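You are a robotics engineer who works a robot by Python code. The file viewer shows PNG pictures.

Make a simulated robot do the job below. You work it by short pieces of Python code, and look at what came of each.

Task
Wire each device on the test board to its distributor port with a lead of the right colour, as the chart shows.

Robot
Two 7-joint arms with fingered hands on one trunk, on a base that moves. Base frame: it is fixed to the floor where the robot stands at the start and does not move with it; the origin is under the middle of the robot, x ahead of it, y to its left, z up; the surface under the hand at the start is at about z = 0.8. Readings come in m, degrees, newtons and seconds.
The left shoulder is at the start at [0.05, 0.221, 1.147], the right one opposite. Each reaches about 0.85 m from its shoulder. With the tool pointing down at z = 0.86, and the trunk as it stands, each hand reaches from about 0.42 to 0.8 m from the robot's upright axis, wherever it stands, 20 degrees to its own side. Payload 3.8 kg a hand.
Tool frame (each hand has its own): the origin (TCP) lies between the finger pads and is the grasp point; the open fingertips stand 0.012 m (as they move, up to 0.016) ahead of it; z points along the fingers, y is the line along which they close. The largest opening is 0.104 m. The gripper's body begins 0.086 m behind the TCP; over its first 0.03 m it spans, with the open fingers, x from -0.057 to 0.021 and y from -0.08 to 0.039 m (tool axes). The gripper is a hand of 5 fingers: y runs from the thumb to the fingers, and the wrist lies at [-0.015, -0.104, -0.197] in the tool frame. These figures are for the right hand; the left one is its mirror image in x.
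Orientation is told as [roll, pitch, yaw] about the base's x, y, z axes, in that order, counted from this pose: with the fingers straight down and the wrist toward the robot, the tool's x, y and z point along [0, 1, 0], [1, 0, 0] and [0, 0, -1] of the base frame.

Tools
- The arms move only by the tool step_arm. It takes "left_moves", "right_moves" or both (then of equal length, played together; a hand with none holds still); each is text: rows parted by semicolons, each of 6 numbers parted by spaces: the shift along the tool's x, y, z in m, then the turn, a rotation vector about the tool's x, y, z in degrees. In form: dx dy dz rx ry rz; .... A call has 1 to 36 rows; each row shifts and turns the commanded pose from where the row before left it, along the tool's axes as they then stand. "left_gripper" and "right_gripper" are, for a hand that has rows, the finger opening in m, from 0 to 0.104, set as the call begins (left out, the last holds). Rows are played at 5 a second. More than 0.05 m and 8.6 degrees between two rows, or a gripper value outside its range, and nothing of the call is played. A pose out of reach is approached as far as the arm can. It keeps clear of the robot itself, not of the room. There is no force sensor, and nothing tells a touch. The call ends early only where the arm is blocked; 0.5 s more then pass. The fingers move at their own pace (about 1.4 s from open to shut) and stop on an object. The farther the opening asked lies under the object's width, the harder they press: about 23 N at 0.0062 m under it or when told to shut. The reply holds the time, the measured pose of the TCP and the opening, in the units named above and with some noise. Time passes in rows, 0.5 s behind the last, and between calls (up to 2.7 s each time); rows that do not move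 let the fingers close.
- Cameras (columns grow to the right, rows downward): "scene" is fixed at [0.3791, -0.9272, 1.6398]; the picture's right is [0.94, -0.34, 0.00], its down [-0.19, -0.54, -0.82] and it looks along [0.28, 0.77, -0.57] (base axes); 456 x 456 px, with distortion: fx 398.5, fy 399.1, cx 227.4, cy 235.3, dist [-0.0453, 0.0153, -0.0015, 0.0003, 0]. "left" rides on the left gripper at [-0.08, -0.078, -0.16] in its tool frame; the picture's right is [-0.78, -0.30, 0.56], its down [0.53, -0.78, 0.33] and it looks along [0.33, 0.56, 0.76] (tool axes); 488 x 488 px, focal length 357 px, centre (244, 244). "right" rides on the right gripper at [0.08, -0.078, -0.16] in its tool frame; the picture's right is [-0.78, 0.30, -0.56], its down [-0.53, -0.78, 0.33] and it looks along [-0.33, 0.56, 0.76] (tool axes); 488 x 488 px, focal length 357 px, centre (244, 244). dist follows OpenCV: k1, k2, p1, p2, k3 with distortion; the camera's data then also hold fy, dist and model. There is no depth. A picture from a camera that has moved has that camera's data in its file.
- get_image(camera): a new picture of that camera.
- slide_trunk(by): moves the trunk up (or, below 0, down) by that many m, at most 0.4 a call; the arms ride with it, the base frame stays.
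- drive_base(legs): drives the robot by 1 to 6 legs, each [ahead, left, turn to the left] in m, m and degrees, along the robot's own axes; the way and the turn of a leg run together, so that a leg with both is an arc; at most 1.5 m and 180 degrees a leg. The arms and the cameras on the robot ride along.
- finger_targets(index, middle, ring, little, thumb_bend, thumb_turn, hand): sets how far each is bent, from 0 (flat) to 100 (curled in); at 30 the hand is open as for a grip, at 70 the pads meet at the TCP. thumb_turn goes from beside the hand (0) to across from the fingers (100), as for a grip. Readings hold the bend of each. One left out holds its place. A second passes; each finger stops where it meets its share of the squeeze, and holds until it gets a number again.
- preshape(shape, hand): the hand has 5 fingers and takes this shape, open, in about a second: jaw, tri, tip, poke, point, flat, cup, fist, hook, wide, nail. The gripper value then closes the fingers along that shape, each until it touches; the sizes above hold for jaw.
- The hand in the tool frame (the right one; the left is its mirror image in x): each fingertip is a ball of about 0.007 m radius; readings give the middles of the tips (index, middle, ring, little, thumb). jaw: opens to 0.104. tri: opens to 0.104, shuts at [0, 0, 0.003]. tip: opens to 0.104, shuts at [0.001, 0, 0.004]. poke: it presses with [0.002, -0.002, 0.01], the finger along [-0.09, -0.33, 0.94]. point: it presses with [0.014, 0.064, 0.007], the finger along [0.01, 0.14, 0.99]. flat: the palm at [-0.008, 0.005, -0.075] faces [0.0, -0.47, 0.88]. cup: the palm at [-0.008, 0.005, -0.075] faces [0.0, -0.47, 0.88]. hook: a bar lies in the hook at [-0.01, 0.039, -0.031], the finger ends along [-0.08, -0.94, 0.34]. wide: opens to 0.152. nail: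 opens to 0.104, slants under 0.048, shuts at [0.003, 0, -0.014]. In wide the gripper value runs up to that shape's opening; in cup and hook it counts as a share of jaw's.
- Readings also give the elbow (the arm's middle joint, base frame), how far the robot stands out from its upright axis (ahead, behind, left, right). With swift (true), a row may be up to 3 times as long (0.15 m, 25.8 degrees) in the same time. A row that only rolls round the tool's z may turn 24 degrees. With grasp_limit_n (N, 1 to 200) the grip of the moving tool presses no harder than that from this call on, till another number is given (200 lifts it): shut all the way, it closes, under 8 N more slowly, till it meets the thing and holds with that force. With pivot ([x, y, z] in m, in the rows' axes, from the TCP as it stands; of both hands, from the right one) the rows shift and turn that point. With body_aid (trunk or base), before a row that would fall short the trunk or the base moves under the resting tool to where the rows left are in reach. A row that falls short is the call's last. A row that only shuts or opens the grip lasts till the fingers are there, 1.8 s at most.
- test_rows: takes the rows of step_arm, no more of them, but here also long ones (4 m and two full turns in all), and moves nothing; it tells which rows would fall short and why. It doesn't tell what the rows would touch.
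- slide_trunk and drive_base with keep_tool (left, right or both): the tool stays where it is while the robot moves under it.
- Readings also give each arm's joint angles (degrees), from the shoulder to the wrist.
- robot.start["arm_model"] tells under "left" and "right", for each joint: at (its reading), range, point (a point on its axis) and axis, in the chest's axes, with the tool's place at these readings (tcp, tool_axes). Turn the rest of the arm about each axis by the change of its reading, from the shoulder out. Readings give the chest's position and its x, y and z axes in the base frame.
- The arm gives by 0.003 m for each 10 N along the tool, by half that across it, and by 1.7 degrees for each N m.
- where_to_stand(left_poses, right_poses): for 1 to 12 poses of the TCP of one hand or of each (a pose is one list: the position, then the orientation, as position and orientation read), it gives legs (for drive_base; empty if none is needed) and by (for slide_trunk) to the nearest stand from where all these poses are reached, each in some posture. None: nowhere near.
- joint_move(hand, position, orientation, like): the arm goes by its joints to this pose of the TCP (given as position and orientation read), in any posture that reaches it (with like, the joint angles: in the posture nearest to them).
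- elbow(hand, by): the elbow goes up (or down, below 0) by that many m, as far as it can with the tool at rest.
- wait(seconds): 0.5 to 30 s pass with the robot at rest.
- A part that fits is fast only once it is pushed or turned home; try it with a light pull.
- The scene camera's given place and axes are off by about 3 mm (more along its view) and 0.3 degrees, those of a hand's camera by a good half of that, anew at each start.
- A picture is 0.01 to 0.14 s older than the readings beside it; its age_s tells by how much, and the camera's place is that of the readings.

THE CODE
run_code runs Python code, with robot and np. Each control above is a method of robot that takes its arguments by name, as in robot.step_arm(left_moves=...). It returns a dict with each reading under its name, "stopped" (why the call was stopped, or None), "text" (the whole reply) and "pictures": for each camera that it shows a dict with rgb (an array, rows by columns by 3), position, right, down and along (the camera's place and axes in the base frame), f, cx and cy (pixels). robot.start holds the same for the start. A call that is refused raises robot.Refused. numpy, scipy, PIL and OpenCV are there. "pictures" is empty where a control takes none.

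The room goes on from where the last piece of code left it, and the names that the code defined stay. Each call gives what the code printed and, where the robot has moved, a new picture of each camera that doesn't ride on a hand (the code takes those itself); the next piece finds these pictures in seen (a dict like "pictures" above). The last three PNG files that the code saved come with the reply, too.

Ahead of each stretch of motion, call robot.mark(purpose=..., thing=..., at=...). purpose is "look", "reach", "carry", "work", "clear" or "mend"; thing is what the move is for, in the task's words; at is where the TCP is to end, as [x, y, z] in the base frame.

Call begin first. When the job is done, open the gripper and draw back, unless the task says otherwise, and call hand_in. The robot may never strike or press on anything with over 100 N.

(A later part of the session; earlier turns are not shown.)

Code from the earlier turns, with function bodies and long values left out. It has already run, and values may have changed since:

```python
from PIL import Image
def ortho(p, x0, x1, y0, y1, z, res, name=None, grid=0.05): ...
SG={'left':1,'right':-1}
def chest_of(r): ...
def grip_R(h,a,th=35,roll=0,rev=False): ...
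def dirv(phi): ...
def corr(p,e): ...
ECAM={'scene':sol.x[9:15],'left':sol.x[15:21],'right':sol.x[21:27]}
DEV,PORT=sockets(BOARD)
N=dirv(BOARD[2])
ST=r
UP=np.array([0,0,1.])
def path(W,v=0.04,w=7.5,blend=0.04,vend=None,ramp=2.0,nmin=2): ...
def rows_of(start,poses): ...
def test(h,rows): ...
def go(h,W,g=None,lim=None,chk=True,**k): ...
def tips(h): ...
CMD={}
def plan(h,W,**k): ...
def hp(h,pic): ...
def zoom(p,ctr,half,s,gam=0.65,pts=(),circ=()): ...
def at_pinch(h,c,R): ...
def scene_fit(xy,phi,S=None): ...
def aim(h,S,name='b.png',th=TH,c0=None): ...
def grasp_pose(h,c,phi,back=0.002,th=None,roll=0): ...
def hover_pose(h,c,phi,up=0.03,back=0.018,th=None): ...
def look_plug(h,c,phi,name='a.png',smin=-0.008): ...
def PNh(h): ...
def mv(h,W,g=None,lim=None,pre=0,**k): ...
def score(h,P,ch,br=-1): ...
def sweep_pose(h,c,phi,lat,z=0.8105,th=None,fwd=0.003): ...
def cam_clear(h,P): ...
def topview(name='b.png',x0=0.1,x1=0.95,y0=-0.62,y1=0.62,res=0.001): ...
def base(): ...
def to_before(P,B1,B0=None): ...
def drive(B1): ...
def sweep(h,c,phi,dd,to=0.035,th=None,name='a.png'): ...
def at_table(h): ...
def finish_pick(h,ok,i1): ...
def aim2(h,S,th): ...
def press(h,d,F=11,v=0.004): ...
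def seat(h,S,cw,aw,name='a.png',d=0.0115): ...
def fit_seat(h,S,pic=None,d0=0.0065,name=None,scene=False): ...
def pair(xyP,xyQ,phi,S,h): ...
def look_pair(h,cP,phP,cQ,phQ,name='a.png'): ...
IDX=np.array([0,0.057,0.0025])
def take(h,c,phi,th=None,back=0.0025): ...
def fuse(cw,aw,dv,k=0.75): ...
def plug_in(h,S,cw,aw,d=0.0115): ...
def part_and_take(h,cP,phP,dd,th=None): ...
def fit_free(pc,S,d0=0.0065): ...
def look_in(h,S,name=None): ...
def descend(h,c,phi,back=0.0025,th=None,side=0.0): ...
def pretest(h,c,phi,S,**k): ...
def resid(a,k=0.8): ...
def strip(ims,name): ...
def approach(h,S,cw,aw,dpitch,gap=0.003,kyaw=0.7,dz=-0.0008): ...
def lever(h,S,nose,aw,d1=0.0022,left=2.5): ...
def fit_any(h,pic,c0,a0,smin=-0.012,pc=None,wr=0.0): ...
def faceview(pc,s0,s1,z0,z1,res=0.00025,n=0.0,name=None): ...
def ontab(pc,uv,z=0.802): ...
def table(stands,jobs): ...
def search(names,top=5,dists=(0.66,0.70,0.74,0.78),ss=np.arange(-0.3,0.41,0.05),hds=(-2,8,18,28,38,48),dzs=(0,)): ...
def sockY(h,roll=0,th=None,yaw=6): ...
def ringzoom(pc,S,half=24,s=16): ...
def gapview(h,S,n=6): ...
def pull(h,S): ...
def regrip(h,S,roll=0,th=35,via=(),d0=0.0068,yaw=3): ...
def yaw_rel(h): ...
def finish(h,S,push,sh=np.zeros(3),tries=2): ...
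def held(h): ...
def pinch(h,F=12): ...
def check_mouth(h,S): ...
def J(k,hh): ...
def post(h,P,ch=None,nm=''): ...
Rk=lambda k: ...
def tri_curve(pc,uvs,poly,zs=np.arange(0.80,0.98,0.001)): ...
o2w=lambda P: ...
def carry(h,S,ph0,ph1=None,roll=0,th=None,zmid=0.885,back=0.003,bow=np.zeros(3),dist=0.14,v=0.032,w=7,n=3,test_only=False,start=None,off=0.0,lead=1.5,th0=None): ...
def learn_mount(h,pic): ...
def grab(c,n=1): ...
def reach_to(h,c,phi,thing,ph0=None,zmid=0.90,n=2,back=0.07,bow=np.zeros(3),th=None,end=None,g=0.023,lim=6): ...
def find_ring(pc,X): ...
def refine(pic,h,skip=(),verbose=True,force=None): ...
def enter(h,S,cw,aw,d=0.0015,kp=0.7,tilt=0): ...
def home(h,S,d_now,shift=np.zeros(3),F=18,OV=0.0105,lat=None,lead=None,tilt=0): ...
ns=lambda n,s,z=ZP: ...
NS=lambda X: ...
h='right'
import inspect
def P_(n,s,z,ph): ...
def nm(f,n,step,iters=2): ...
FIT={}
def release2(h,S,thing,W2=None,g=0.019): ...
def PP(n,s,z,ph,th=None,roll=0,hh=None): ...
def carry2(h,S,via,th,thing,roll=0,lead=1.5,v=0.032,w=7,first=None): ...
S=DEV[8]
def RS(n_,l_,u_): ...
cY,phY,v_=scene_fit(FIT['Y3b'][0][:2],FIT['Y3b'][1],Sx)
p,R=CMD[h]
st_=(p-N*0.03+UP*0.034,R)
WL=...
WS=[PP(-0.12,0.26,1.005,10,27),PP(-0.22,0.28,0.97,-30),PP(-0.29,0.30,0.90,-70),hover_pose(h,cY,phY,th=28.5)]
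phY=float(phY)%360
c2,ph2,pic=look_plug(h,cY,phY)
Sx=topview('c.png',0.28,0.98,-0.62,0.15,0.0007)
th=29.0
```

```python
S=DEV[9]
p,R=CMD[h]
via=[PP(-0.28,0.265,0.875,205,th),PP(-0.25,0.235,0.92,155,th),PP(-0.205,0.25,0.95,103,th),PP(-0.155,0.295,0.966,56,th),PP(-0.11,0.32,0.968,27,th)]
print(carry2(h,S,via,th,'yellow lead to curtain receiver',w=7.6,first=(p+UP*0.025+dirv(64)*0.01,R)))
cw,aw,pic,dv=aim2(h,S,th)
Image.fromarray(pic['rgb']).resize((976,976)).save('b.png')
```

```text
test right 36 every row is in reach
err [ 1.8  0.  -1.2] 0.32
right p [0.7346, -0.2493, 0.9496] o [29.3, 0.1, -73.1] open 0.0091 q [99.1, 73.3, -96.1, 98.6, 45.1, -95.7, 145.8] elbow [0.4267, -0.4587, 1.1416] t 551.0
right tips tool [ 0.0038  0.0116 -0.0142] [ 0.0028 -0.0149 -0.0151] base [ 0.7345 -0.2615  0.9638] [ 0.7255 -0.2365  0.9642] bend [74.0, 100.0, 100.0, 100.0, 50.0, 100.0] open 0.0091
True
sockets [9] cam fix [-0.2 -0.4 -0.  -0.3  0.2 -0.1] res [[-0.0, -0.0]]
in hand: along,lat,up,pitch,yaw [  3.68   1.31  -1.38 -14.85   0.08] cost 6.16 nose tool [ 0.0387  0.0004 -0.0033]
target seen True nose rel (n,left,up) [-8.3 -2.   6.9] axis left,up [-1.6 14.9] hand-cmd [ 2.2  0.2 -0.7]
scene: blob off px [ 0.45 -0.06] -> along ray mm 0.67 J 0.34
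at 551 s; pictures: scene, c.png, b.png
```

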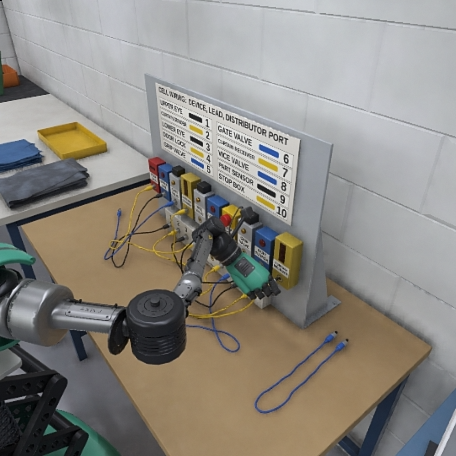

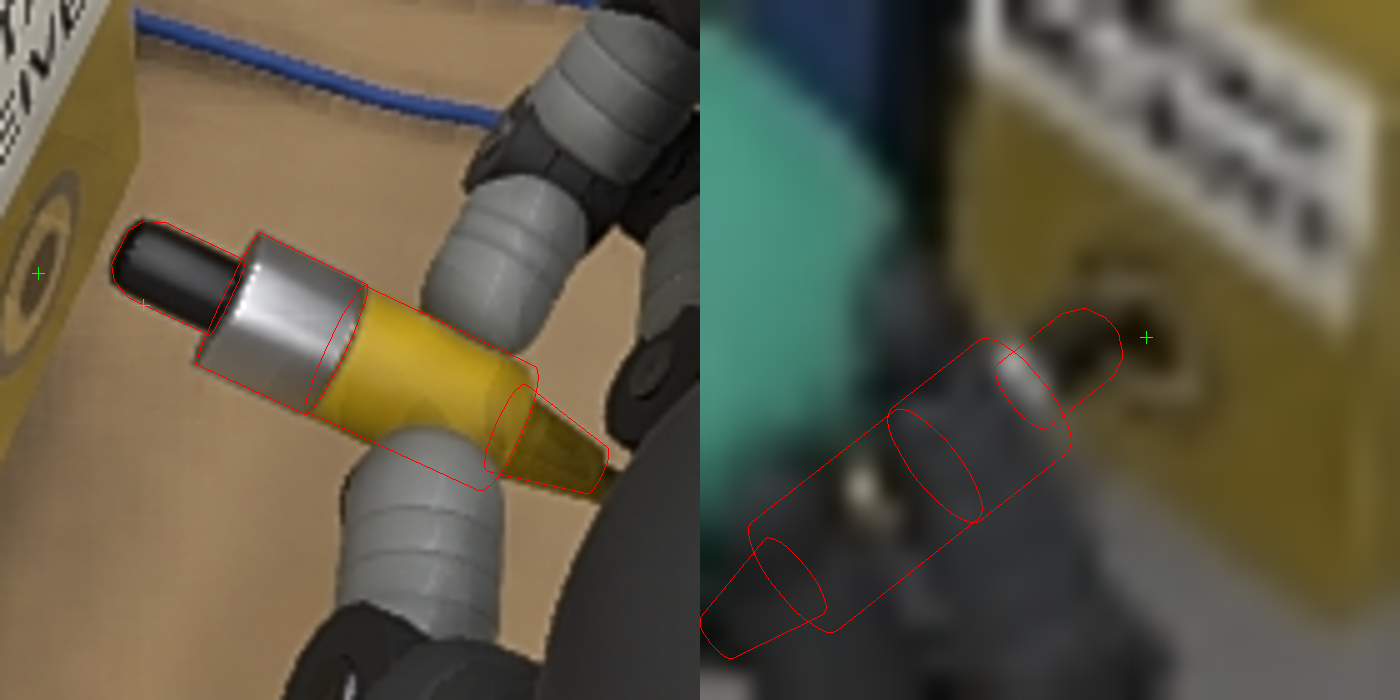

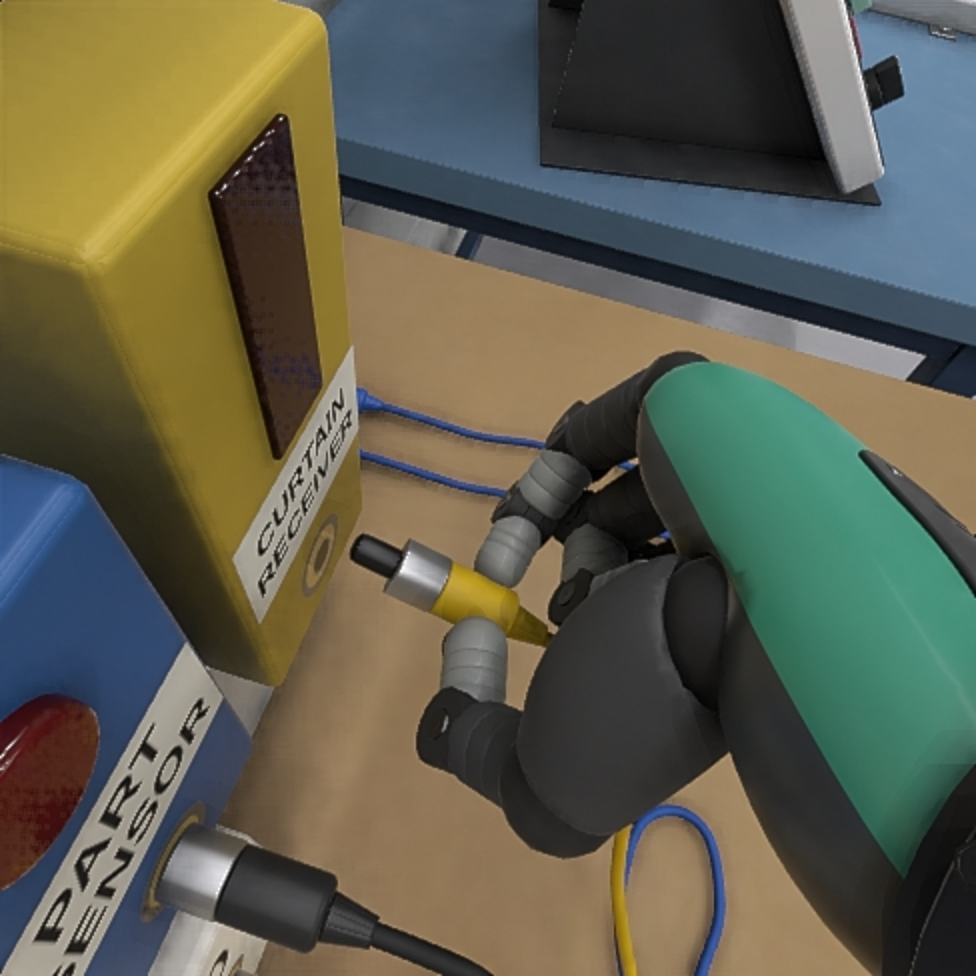

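```python
cw2,aw2=fuse(cw,aw,dv)
a2,dd=enter(h,S,cw2-UP*0.0008,aw2,d=0.002,kp=0.3)
cw,aw,pic=aim(h,S,th=th,c0=[3.6,1.3,-1.4,-14,0],name='c.png')
```

```text
pitch share 0.3 lead 0.5 axis after [-0.9 10.1] camera at seat [-0.0012  0.2512  1.1332] at mouth [-0.0122  0.2512  1.1332]
no sockets seen lag -0.1 tipmid [-36.9   2.8  -2.3] open 0.0091 no sockets seen depth 0.2 yaw,pitch [ 0.4 12.3] lat 0.0 cost 12.3 tipmid-centre [-3.9  2.9  4.8] nsock 0
no sockets seen cmd pinch [-37.2   1.6  -2.7]
ring [-0.58 -6.41] -2
no sockets seen in hand: along,lat,up,pitch,yaw [  3.46   1.44  -1.53 -13.6    0.54] cost 7.81 nose tool [ 0.0382  0.0008 -0.0025]
target seen False nose rel (n,left,up) [-0.1  0.6  1.4] axis left,up [-1.1  9.3] hand-cmd [0.1 1.  0.3]
at 552 s; pictures: scene, a.png, c.png
```

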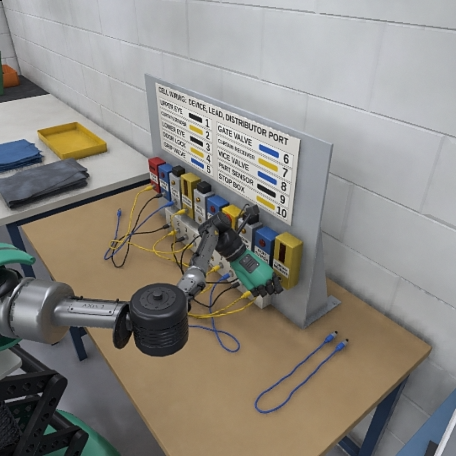

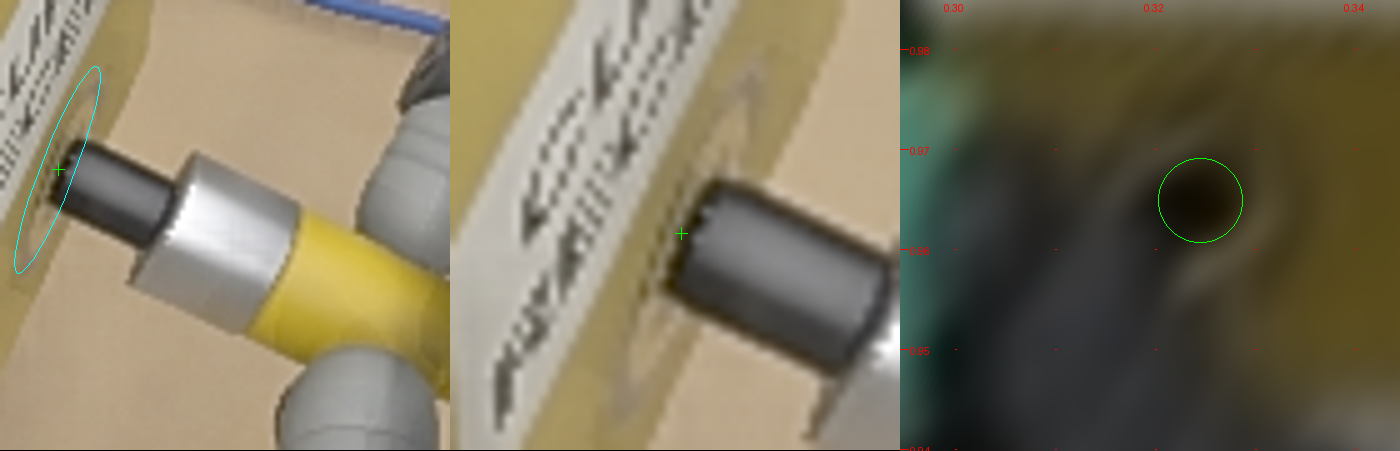

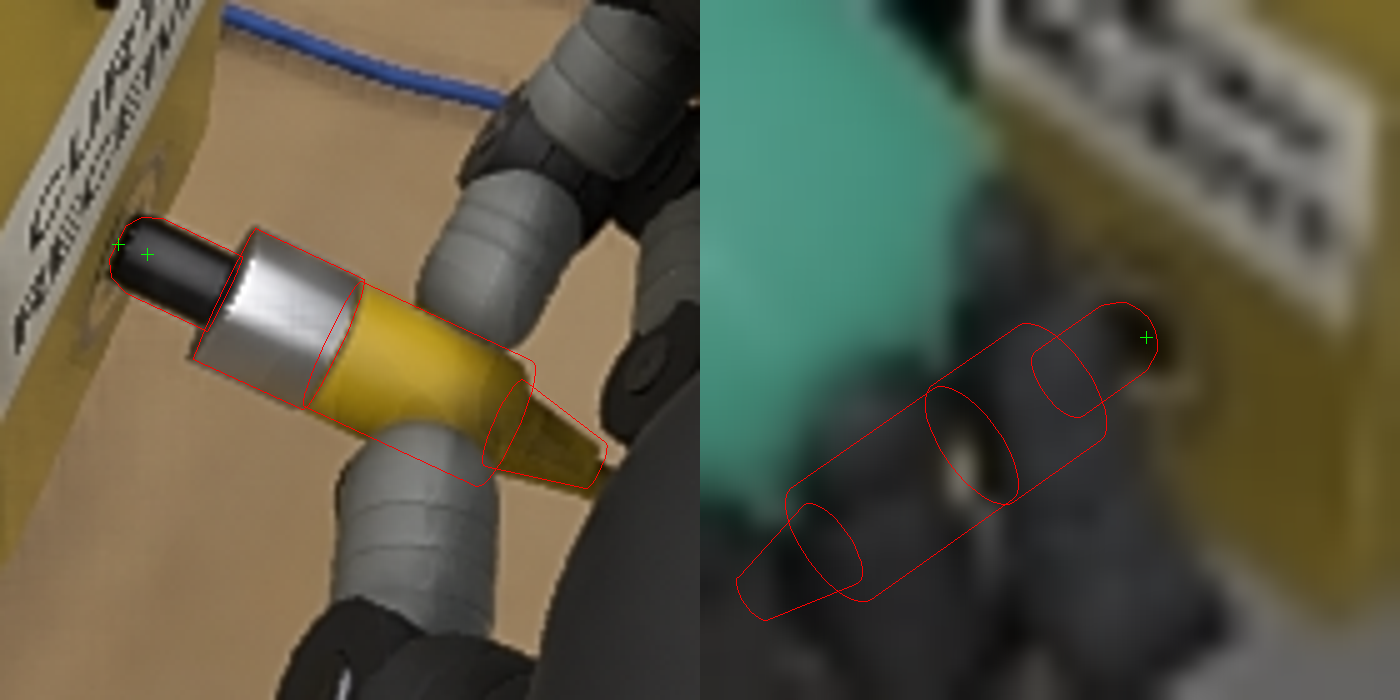

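```python
R_=CMD[h][1]
mv(h,[RS(-34.6,1.0,-3.2),RS(-33.4,0.8,-1.5),RS(-33.2,0.8,1.3)],v=0.0025,blend=0.001,ramp=1)
c_,a_,dd=check_mouth(h,S)
Image.open('a.png').save('b.png')
if dd>0.0025: ok=home(h,S,dd,UP*0.0,OV=0.0108,tilt=1.0)
```

```text
no sockets seen lag 0.6 tipmid [-33.5   0.5   0. ] open 0.0083 no sockets seen depth 3.2 yaw,pitch [-0.2  5.7] lat -0.4 cost 12.6 tipmid-centre [-2.9  0.8  3.1] nsock 0
no sockets seen cmd pinch [-33.2   0.8   1.3]
thumb lead 0.5 -> 2.5 lateral step 1.5 up 0.0
camera at seat [0.0044 0.2537 1.1364]
no sockets seen lag 4.4 tipmid [-19.    1.9   1.3] open 0.0076 no sockets seen depth 12.4 yaw,pitch [-1.4  4. ] lat 0.1 cost 14.3 tipmid-centre [2.5 1.3 2.9] nsock 0
   cmd pinch [-14.4   2.3   1.3] index ahead 2.1
no sockets seen lag -1.4 tipmid [-23.4   1.7   2.5] open 0.0081 no sockets seen depth 11.3 yaw,pitch [-0.7  5.3] lat -0.1 cost 14.6 tipmid-centre [-0.8  1.4  4.6] nsock 0
HOME camera [0.0014 0.2534 1.1387]
at 557 s; pictures: scene, b.png, a.png
```

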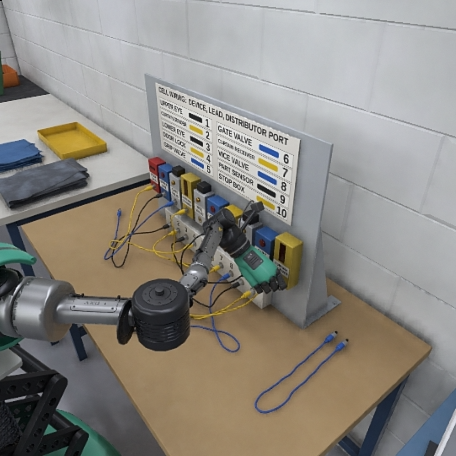

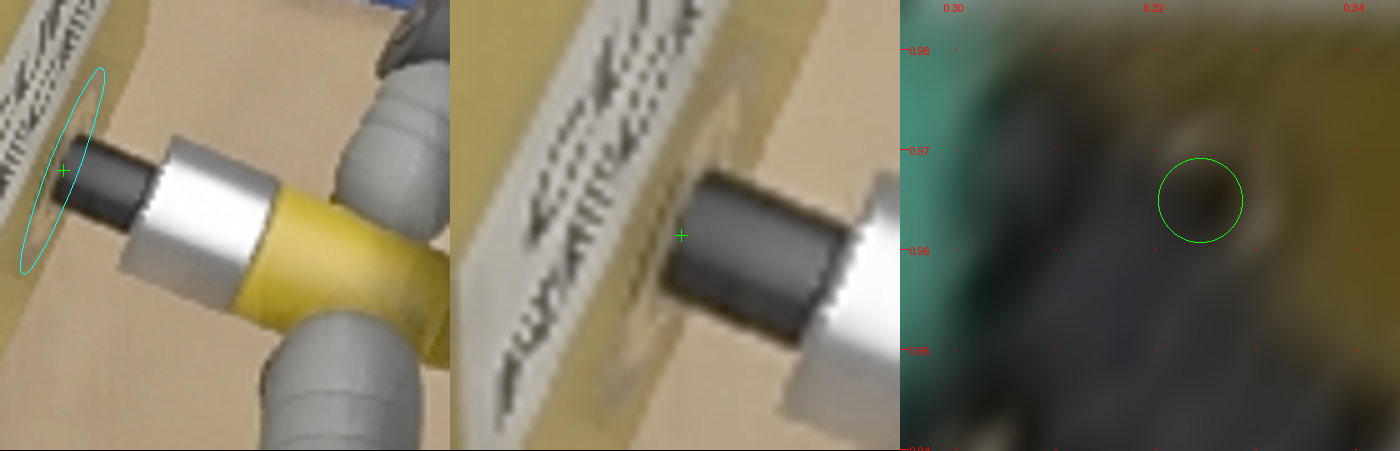

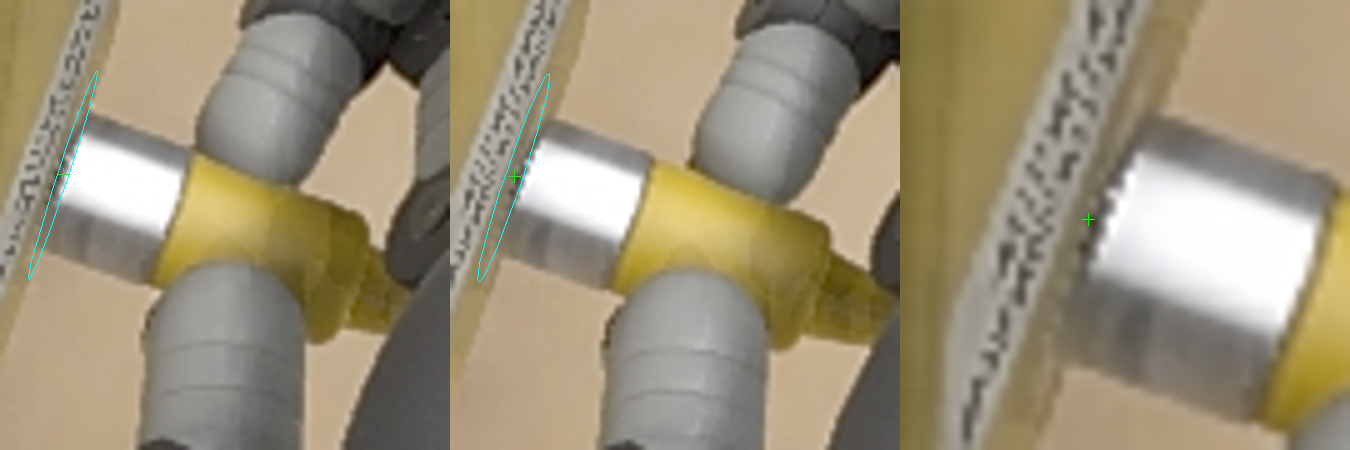

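```python
pic=grab(h,8);pc=corr(pic,ECAM[h])
ims=[zoom(pc,S_-N*0.003,22,12,gam=0.6) for S_ in (DEV[9],DEV[8])]
strip(ims,'a.png')
Image.fromarray(pic['rgb']).resize((976,976)).save('b.png')
for _ in range(2): fit_seat(h,S,d0=0.0112)
```

```text
no sockets seen depth 11.4 yaw,pitch [-0.5  5.1] lat -0.0 cost 14.0 tipmid-centre [-0.8  1.5  4.6] nsock 0
no sockets seen depth 11.3 yaw,pitch [-0.8  5.5] lat -0.1 cost 14.8 tipmid-centre [-0.8  1.4  4.7] nsock 0
at 557 s; pictures: a.png, b.png
```

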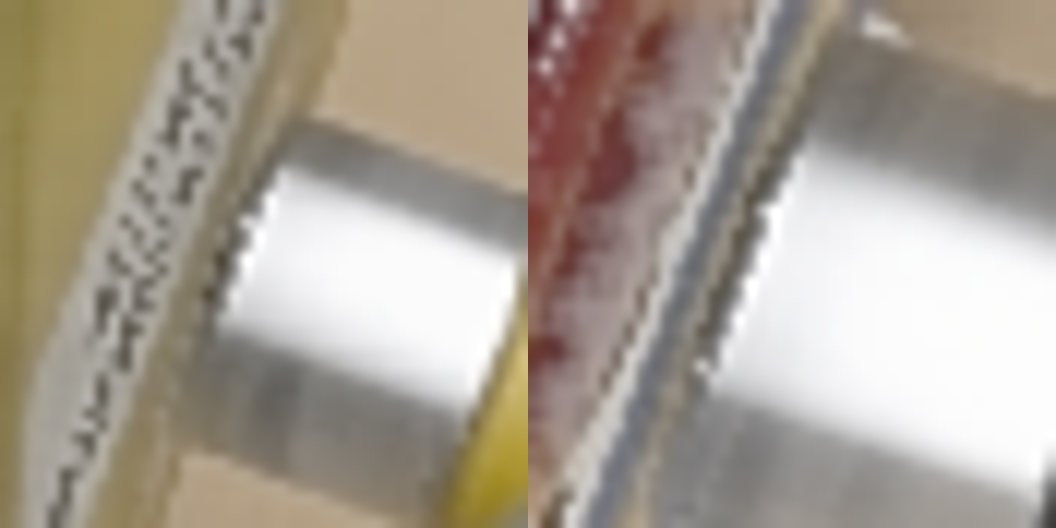

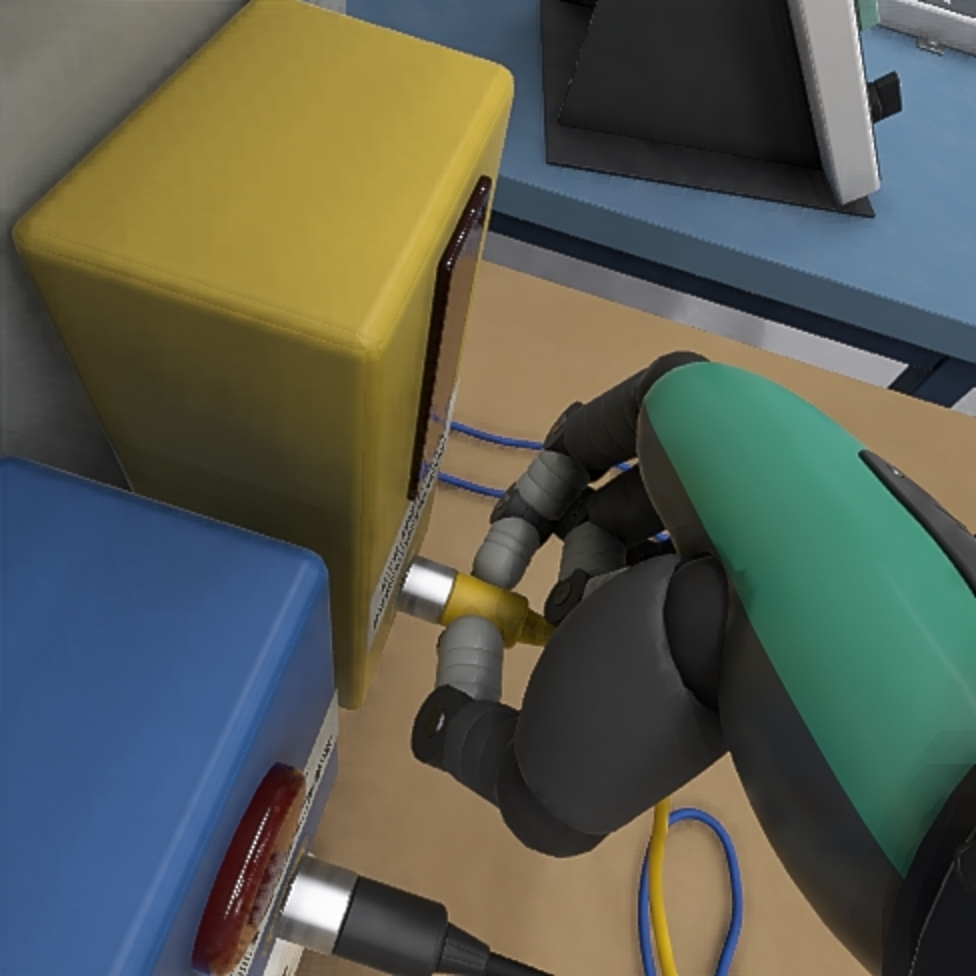

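```python
Sx=grab('scene',8);Sc=corr(Sx,ECAM['scene'])
ortho(Sc,0.56,0.74,-0.54,-0.36,0.8025,0.0002,'a.png')
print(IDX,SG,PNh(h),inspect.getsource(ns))
def HK(n,s,z,ph,th=20,roll=10):
    R=grip_R(h,dirv(ph),th=th,roll=-roll*SG[h]);c=ns(n,s);c[2]=z;return c-R@IDX,R
P=HK(-0.185,0.49,0.808,30);print(P[0]+P[1]@np.array([0.003,-0.0187,-0.015]),P[0]+P[1]@IDX)
for ph_ in (22,35,50):
    print(ph_,[round(score(h,HK(n_,0.495,0.808,ph_),chest_of(ST))) for n_ in (-0.185,-0.29,-0.39)])
```

```text
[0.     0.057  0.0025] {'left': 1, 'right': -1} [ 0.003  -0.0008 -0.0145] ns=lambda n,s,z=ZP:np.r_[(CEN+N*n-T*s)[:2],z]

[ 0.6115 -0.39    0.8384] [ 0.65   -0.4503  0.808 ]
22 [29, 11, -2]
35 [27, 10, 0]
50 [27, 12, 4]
at 557 s; pictures: a.png
```

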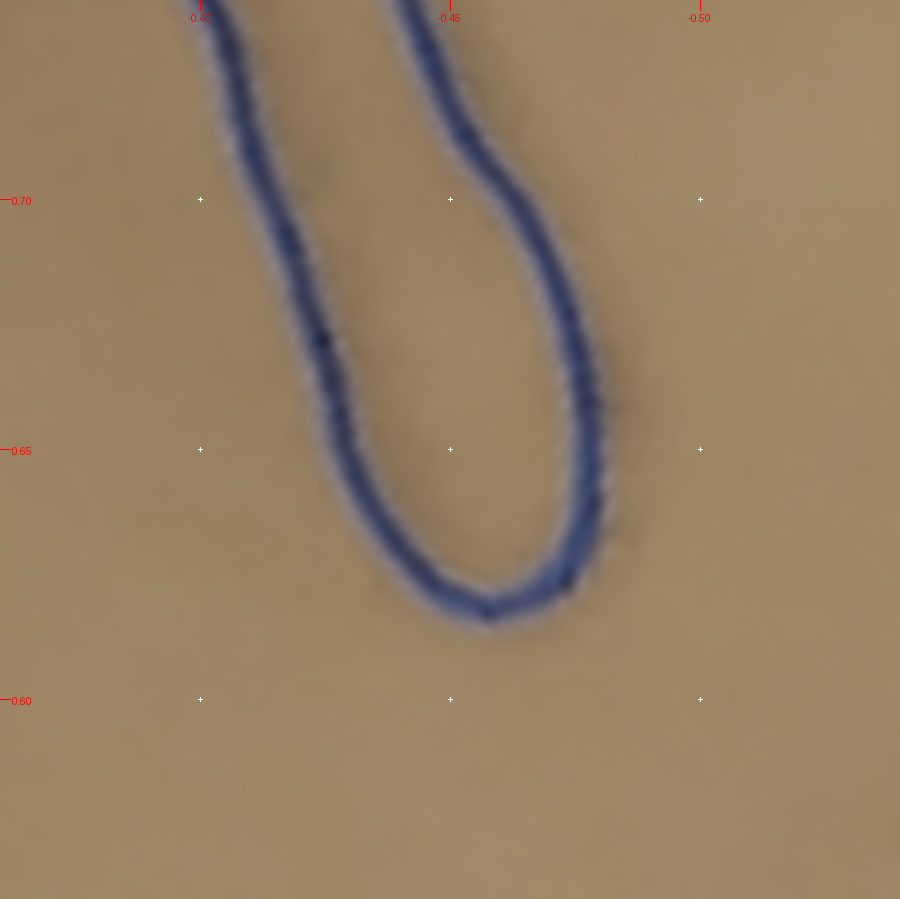

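```python
def HKxy(xy,z,ph,th=29,roll=5):
    R=grip_R(h,dirv(ph),th=th,roll=-roll*SG[h]);return np.r_[xy[:2],z]-R@IDX,R
q0=np.array([0.655,-0.453]);dq=-dirv(19)[:2]
for th_ in (22,29):
  for ph_ in (30,50,70,90):
    print(th_,ph_,[round(score(h,HKxy(q0+dq*d_,0.808,ph_,th_),chest_of(ST))) for d_ in (0,0.1,0.16,0.21)])
print(NS(np.r_[q0+dq*0.21,0.8]))
```

```text
22 30 [26, 10, 2, -3]
22 50 [25, 11, 6, 3]
22 70 [31, 19, 14, 12]
22 90 [42, 30, 26, 23]
29 30 [23, 8, 2, -2]
29 50 [25, 12, 7, 5]
29 70 [32, 21, 17, 15]
29 90 [43, 34, 30, 24]
[-0.391  0.496]
at 557 s; pictures: none, as the robot has not moved
```

```python
release2(h,S,'')
robot.mark(purpose='reach',thing='loop of the last blue lead',at=HKxy(q0,0.808,72)[0].tolist())
W=[PP(-0.11,0.35,1.0,30,27),HKxy(q0+np.array([0.01,0.01]),0.90,58),HKxy(q0,0.835,71),HKxy(q0,0.811,72)]
go(h,W,g=0.104,lim=6,v=0.04,w=8,blend=0.03,ramp=2.5);F=tips(h)
pic=grab(h,2);p,R=hp(h,pic);print('index by camera pose',p+R@F[0],'all tips z',np.round([(p+R@f)[2] for f in F],4))
Image.fromarray(pic['rgb']).resize((976,976)).save('b.png')
```

```text
test right 13 every row is in reach
err [-0.3 -0.   0.2] 0.42
right p [0.6005, -0.4367, 0.8183] o [29.1, 5.1, -17.6] open 0.1033 q [94.6, 126.6, -114.6, 111.0, 72.3, -22.4, 59.6] elbow [0.2025, -0.6052, 1.1413] t 562.3
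right tips tool [0.0006 0.0579 0.0021] [ 0.0006 -0.0598  0.0016] base [ 0.6558 -0.4526  0.8116] [ 0.544  -0.4174  0.8225] bend [30.0, 93.0, 95.0, 96.0, 30.0, 97.0] open 0.1033
index by camera pose [ 0.6557 -0.4534  0.811 ] all tips z [0.811  0.8548 0.8539 0.8545 0.8219]
at 562 s; pictures: scene, b.png
```

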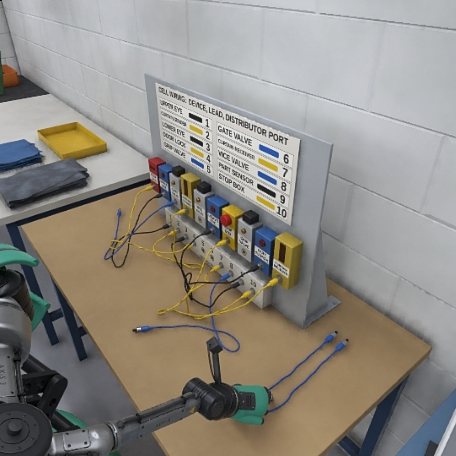

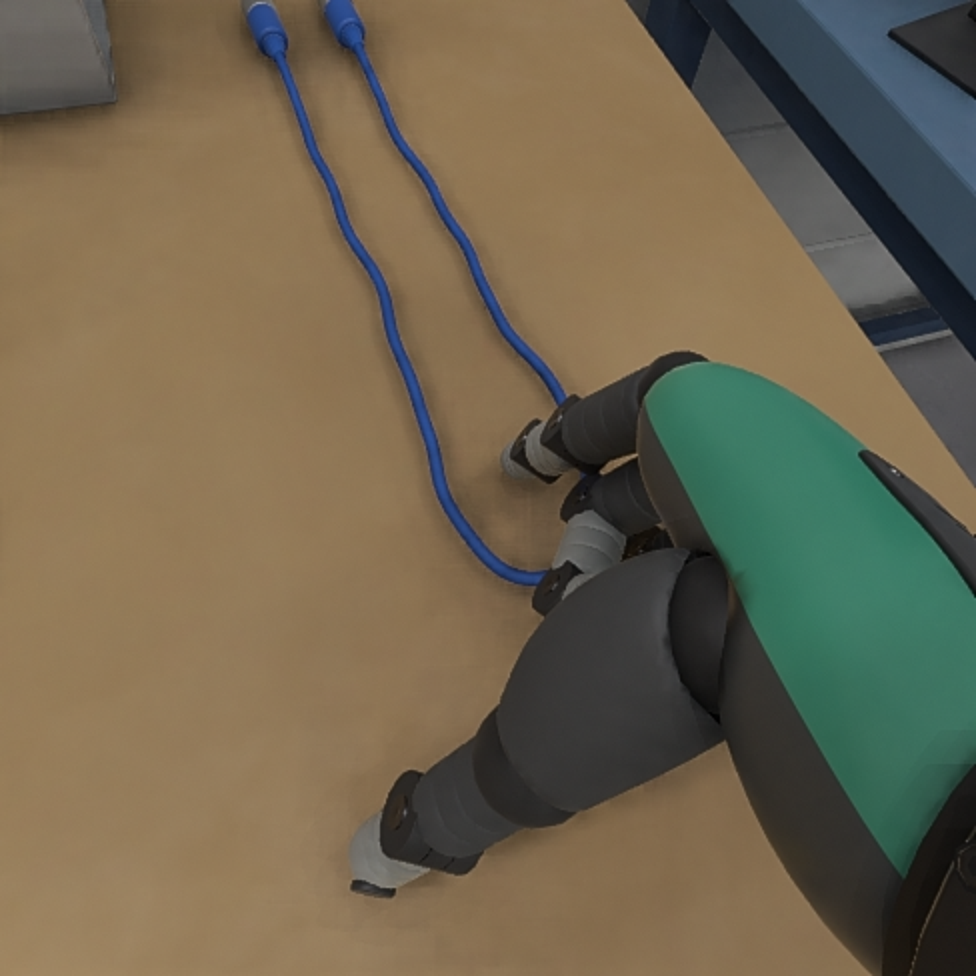

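```python
robot.mark(purpose='work',thing='last blue lead, drawn out from beside the board',at=HKxy(q0+dq*0.208,0.8085,80)[0].tolist())
W=[HKxy(q0+dq*0.012,0.8083,72),HKxy(q0+dq*0.1,0.8083,75),HKxy(q0+dq*0.208,0.8083,78)]
go(h,W,v=0.022,w=6,blend=0.005,ramp=2.5);F=tips(h)
Sx=topview('a.png',0.36,0.92,-0.62,-0.15,0.0006)
pic=grab(h,2);Image.fromarray(pic['rgb']).resize((976,976)).save('b.png')
```

```text
test right 13 every row is in reach
err [-0.   0.4  1.1] 0.14
right p [0.4027, -0.5097, 0.8165] o [28.9, 5.0, -12.1] open 0.0979 q [43.0, 138.8, -118.5, 123.6, 68.4, 29.4, 62.7] elbow [0.1991, -0.5554, 1.3046] t 565.9
right tips tool [0.0006 0.0579 0.0021] [ 0.0006 -0.0598  0.0016] base [ 0.4593 -0.5203  0.8099] [ 0.3446 -0.4959  0.8206] bend [31.0, 93.0, 95.0, 96.0, 30.0, 97.0] open 0.0979
at 568 s; pictures: scene, a.png, b.png
```

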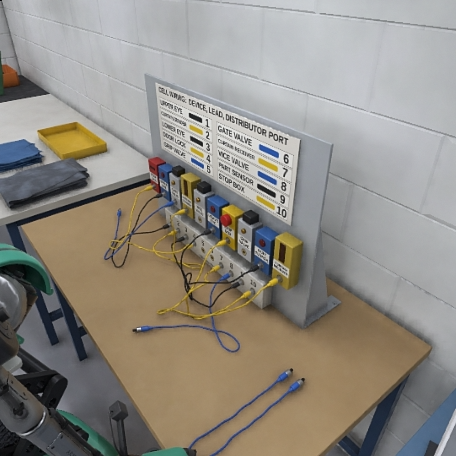

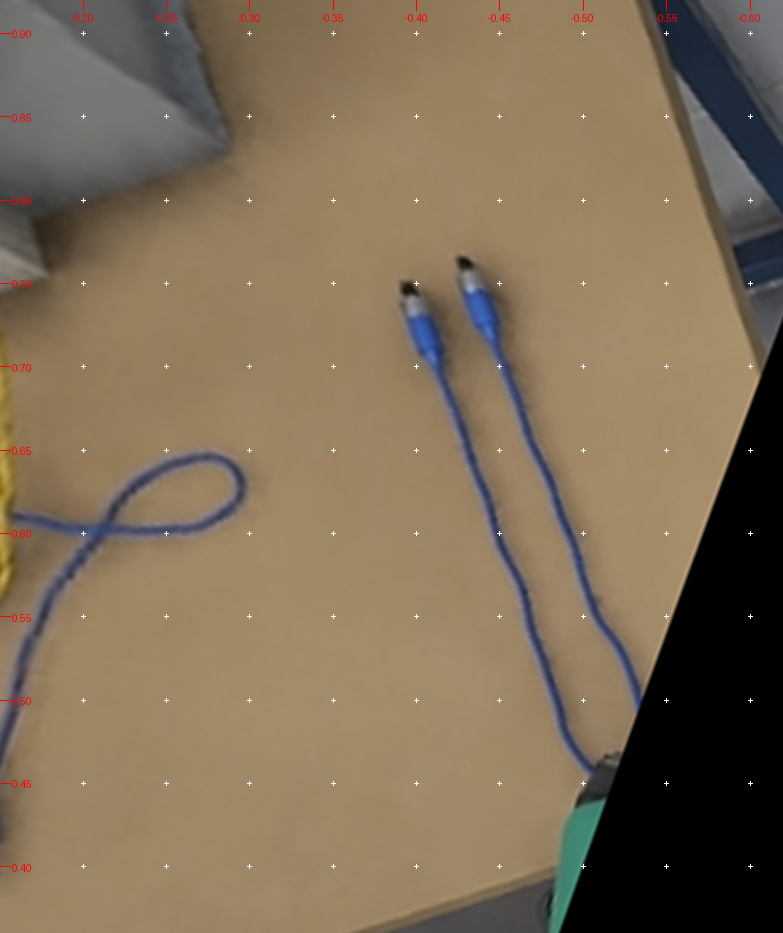

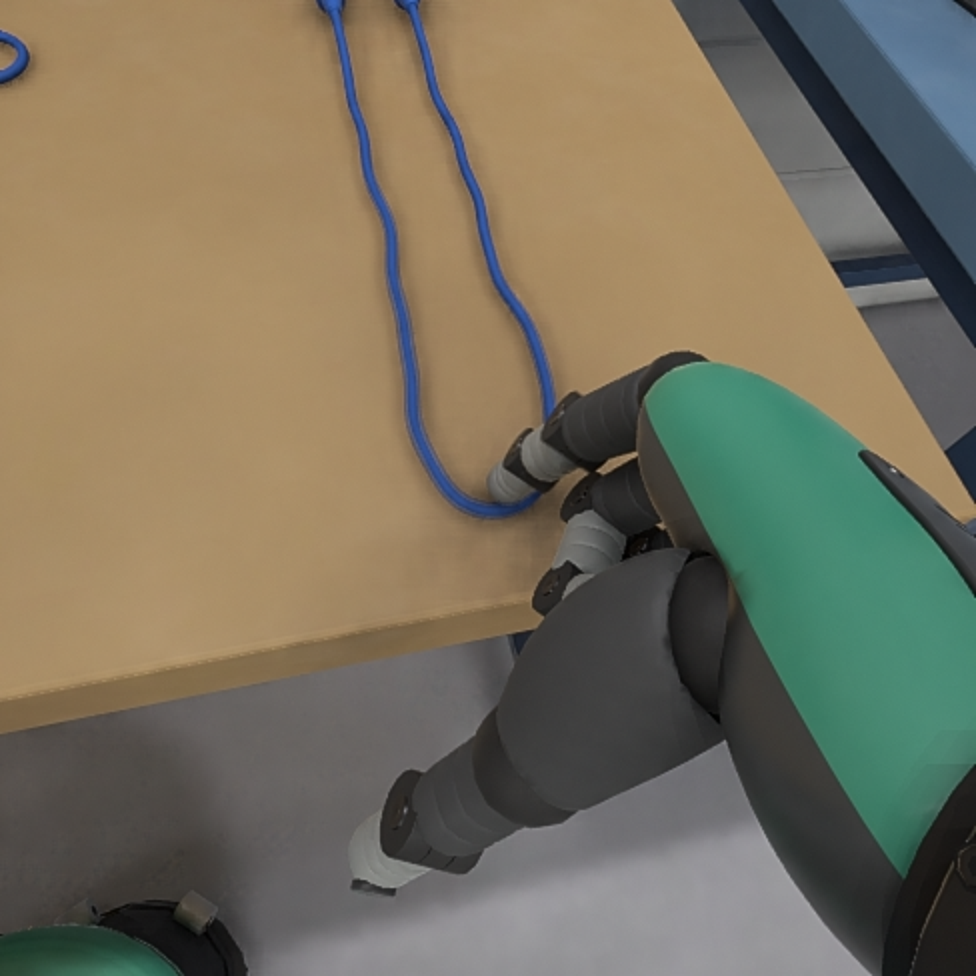

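```python
cL,phL,v_=scene_fit(np.array([0.718,-0.405]),20,Sx);cR,phR,v2_=scene_fit(np.array([0.733,-0.439]),20,Sx)
print(cL,phL,v_,NS(cL),cR,phR,v2_,NS(cR),np.linalg.norm(cL-cR))
print('cam',cam_clear(h,sweep_pose(h,cL,phL,0.018)),cam_clear(h,grasp_pose(h,cL,phL)))
for P_ in (sweep_pose(h,cL,phL,0.018),grasp_pose(h,cL,phL)):
    print('wrist',NS(P_[0]+P_[1]@np.array([-0.015,-0.104,-0.197])),(P_[0]+P_[1]@np.array([-0.015,-0.104,-0.197]))[2],'thumb',NS(P_[0]+P_[1]@np.array([0,-0.06,0.002])))
```

```text
[ 0.7178 -0.4054  0.8073] 20.305094546662367 4.512437366687967 [-0.106  0.469] [ 0.7328 -0.4393  0.8073] 20.670382114345593 4.5735360847925 [-0.103  0.506] 0.03714157086420187
cam [-0.1024  0.3704  1.0078] [-0.1008  0.3967  0.9795]
wrist [-0.219  0.341] 0.9875754245220002 thumb [-0.107  0.37 ]
wrist [-0.217  0.369] 0.9569762904271694 thumb [-0.105  0.409]
at 568 s; pictures: none, as the robot has not moved
```

```python
cP,phP,cQ,phQ,dd=cL,float(phL),cR,float(phR),0.0371
robot.mark(purpose='reach',thing='plug of the last blue lead',at=grasp_pose(h,cP,phP)[0].tolist())
W=[HKxy(q0+dq*0.198,0.822,77),HKxy(q0+dq*0.14,0.865,68),HKxy(q0+dq*0.03+np.array([0,0.01]),0.875,42),sweep_pose(h,cP,phP,0.018,z=0.845)]
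go(h,W,v=0.04,w=8,blend=0.03,ramp=2.5)
cP2,phP2,dd=look_pair(h,cP,phP,cQ,phQ)
```

```text
test right 14 right hand would fall short: row 9, 10, 11, 12, 13, 14 (row 9: joint 2, 5 at its end (1 is at the shoulder); short by 0.028 m and 5.0 degrees; another posture of the arm reaches the last pose; with body_aid the robot looks for a place from which the rows are in reach)
right fingertips at the last pose, as now bent (base frame): [[0.726, -0.412, 0.844], [0.677, -0.378, 0.888], [0.659, -0.381, 0.887], [0.646, -0.385, 0.888], [0.686, -0.312, 0.854]]
Traceback (most recent call last):
  File "code222", line 4, in <module>
    go(h,W,v=0.04,w=8,blend=0.03,ramp=2.5)
    ~~^^^^^^^^^^^^^^^^^^^^^^^^^^^^^^^^^^^^
  File "code14", line 56, in go
    if chk and not test(h,rows): raise RuntimeError('not in reach')
                                 ^^^^^^^^^^^^^^^^^^^^^^^^^^^^^^^^^^
RuntimeError: not in reach
at 568 s; pictures: scene
```

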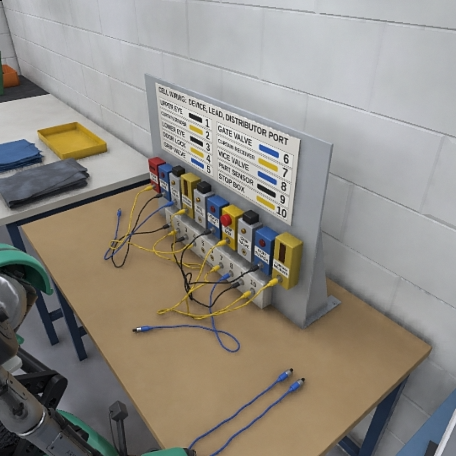

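```python
post(h,CMD[h]);post(h,sweep_pose(h,cP,phP,0.018,z=0.845))
cands={}
cands['a']=[HKxy(q0+dq*0.198,0.822,78),HKxy(q0+dq*0.12,0.85,76),HKxy(q0+dq*0.0,0.86,70),HKxy(q0-dq*0.05+np.array([0,0.01]),0.86,45),sweep_pose(h,cP,phP,0.018,z=0.845)]
cands['b']=[HKxy(q0+dq*0.198,0.822,78),HKxy(q0+dq*0.12+np.array([0,0.03]),0.85,80),HKxy(q0+np.array([0,0.05]),0.86,70),sweep_pose(h,cP,phP,0.018,z=0.845)]
cands['c']=[HKxy(q0+dq*0.198,0.822,78),HKxy(q0+dq*0.12,0.835,76),HKxy(q0-dq*0.03,0.84,72),HKxy(q0-dq*0.07+np.array([0,0.01]),0.85,50),sweep_pose(h,cP,phP,0.018,z=0.845)]
for k_,W_ in cands.items(): print(k_,test(h,plan(h,W_,v=0.04,w=8,blend=0.03,ramp=2.5)))
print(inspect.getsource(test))
```

```text
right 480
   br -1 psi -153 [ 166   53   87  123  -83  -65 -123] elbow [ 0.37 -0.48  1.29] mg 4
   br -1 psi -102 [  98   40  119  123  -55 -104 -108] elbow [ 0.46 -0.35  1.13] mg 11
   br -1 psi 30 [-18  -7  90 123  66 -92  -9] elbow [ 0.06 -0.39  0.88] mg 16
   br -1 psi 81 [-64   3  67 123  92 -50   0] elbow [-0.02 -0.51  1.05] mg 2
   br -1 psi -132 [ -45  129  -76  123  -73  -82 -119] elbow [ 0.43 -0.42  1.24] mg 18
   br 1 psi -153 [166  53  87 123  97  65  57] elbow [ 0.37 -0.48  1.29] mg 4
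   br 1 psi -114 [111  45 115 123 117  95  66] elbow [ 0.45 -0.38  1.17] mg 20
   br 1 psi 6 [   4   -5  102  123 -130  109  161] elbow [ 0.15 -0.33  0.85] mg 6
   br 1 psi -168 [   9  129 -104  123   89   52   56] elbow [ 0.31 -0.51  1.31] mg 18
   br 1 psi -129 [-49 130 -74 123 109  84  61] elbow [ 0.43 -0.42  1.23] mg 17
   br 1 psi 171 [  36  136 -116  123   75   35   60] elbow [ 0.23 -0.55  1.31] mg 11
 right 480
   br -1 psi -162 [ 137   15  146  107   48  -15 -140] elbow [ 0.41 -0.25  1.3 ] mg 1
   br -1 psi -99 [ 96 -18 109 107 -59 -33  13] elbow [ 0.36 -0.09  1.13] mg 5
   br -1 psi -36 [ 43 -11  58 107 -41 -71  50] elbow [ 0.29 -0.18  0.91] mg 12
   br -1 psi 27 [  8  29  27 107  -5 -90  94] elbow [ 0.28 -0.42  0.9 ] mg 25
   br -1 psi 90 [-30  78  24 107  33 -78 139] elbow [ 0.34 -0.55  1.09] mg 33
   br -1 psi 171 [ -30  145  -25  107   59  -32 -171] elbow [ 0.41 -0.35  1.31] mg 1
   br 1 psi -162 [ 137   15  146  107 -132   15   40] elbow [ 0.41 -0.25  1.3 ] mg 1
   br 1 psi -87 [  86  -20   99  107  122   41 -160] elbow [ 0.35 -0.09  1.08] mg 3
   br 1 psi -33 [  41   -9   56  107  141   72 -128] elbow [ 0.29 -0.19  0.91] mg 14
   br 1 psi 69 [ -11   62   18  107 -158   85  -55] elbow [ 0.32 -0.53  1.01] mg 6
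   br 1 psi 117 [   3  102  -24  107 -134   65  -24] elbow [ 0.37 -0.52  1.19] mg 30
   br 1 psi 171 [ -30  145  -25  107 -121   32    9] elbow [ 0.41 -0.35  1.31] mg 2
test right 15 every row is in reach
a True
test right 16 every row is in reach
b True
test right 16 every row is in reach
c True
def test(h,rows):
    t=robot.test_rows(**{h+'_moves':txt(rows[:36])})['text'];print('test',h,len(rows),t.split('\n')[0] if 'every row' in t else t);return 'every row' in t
at 571 s; pictures: scene
```

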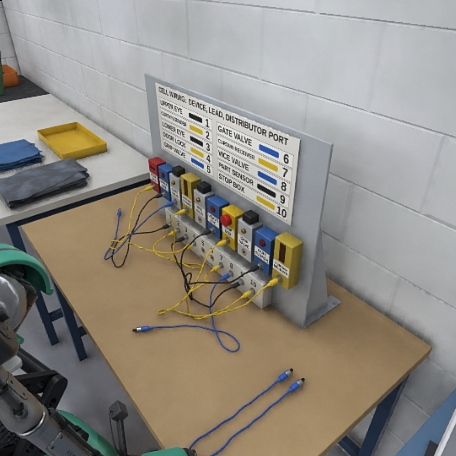

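```python
tail=[PP(-0.13,0.40,0.97,22),PP(-0.12,0.18,0.97,18),at_pinch(h,DEV[7]-N*0.015,sockY(h,0,27,2.5)),PP(-0.2,0.0,0.9,18),at_pinch(h,PORT[4]-N*0.015,sockY(h,5,29,2.5))]
good=[]
for k_,W_ in cands.items():
    rows_=plan(h,W_,v=0.04,w=8,blend=0.03,ramp=2.5)+rows_of(W_[-1],tail)
    if test(h,rows_): good.append(k_)
print(good)
if good:
    go(h,cands[good[0]],v=0.04,w=8,blend=0.03,ramp=2.5)
    cP2,phP2,dd=look_pair(h,cP,phP,cQ,phQ)
```

```text
test right 20 right hand would fall short: row 19, 20 (row 19: joint 6, 7 at its end (1 is at the shoulder); short by 0.123 m and 1.0 degrees; another posture of the arm reaches the last pose; with body_aid the robot looks for a place from which the rows are in reach)
right fingertips at the last pose, as now bent (base frame): [[0.67, 0.047, 0.828], [0.623, 0.086, 0.873], [0.605, 0.084, 0.872], [0.592, 0.081, 0.873], [0.637, 0.151, 0.839]]
test right 21 right hand would fall short: row 20, 21 (row 20: joint 6, 7 at its end (1 is at the shoulder); short by 0.124 m and 1.0 degrees; another posture of the arm reaches the last pose; with body_aid the robot looks for a place from which the rows are in reach)
right fingertips at the last pose, as now bent (base frame): [[0.67, 0.047, 0.828], [0.623, 0.086, 0.873], [0.605, 0.084, 0.873], [0.592, 0.081, 0.873], [0.637, 0.151, 0.84]]
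test right 21 right hand would fall short: row 20, 21 (row 20: joint 6, 7 at its end (1 is at the shoulder); short by 0.124 m and 1.0 degrees; another posture of the arm reaches the last pose; with body_aid the robot looks for a place from which the rows are in reach)
right fingertips at the last pose, as now bent (base frame): [[0.67, 0.047, 0.828], [0.623, 0.086, 0.873], [0.605, 0.084, 0.873], [0.592, 0.081, 0.874], [0.637, 0.151, 0.84]]
[]
at 573 s; pictures: scene
```

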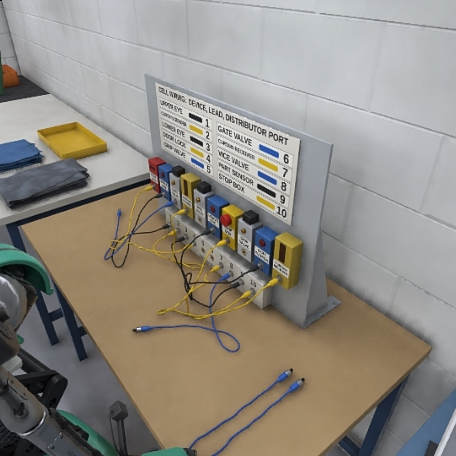

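```python
go(h,cands['a'],v=0.04,w=8,blend=0.03,ramp=2.5)
cP2,phP2,dd=look_pair(h,cP,phP,cQ,phQ)
```

```text
test right 15 every row is in reach
err [-0.3  0.3  0.1] 0.38
right p [0.7057, -0.3681, 0.8512] o [29.8, 3.8, -69.8] open 0.0965 q [83.5, 94.2, -96.4, 107.0, 39.2, -72.2, 147.8] elbow [0.3553, -0.5387, 1.139] t 578.1
plug [ 0.7114 -0.4086  0.8073] 20.6 cost 8.5 moved [-6.4 -3.2  0. ] 0.3 cmd-hand [-0.3 -1.1 -0.4]
neighbour [ 0.7266 -0.447   0.8073] 29.6 5.5 spacing 0.0413
at 579 s; pictures: scene, a.png
```

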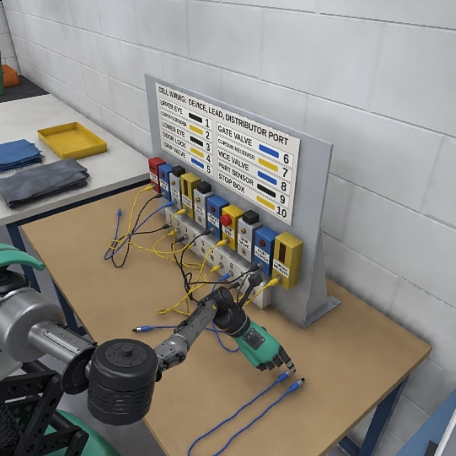

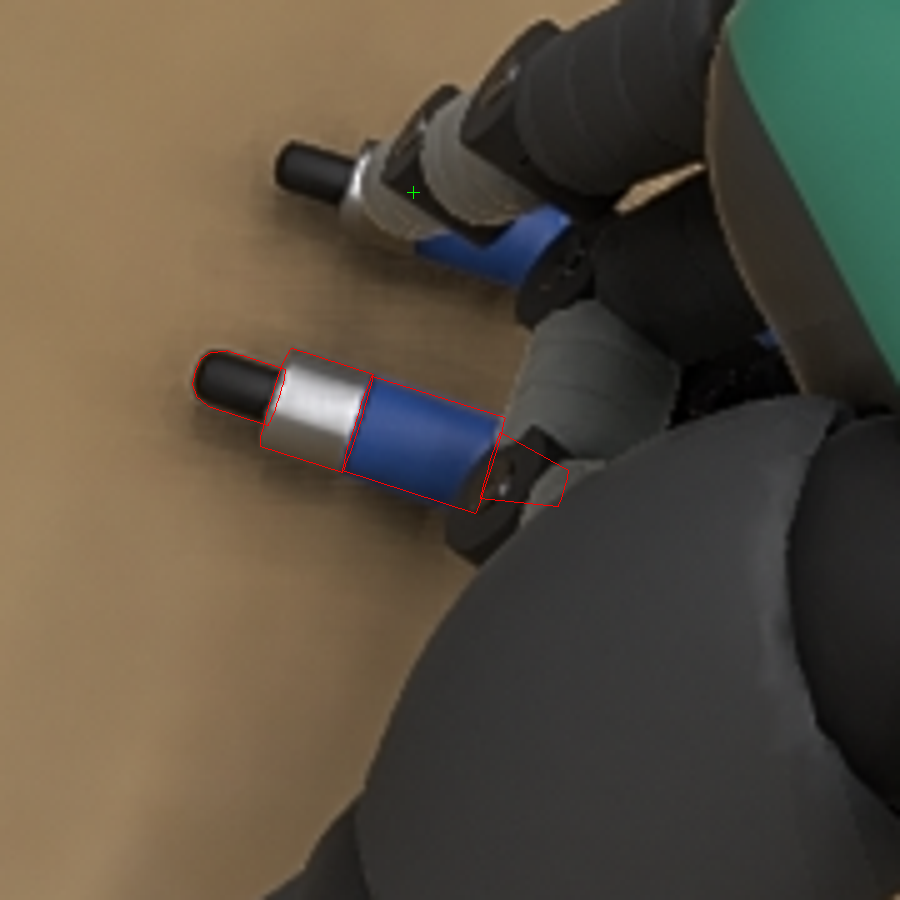

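```python
th=29.0
ok,ph2=part_and_take(h,cP2,phP2,0.037,th=th)
```

```text
reading-cmd [ 0.7  0.9 -0.9]
plug [ 0.711  -0.4079  0.8073] 20.1 cost 5.3 moved [-0.2  1.8  0. ] -0.5 cmd-hand [-0.1 -1.1  0.9]
right tips tool [ 0.003   0.0162 -0.0135] [ 0.0014 -0.0214 -0.0163] base [ 0.7147 -0.4252  0.8069] [ 0.699  -0.3909  0.8087] bend [72.0, 94.0, 95.0, 97.0, 50.0, 100.0] open 0.0243
pinch height 0.8076
right tips tool [ 0.0032  0.0109 -0.0144] [ 0.0025 -0.0137 -0.0155] base [ 0.7123 -0.4202  0.8075] [ 0.7027 -0.3975  0.8082] bend [74.0, 100.0, 100.0, 100.0, 50.0, 100.0] open 0.0104
picked True
at 586 s; pictures: scene, b.png, a.png
```

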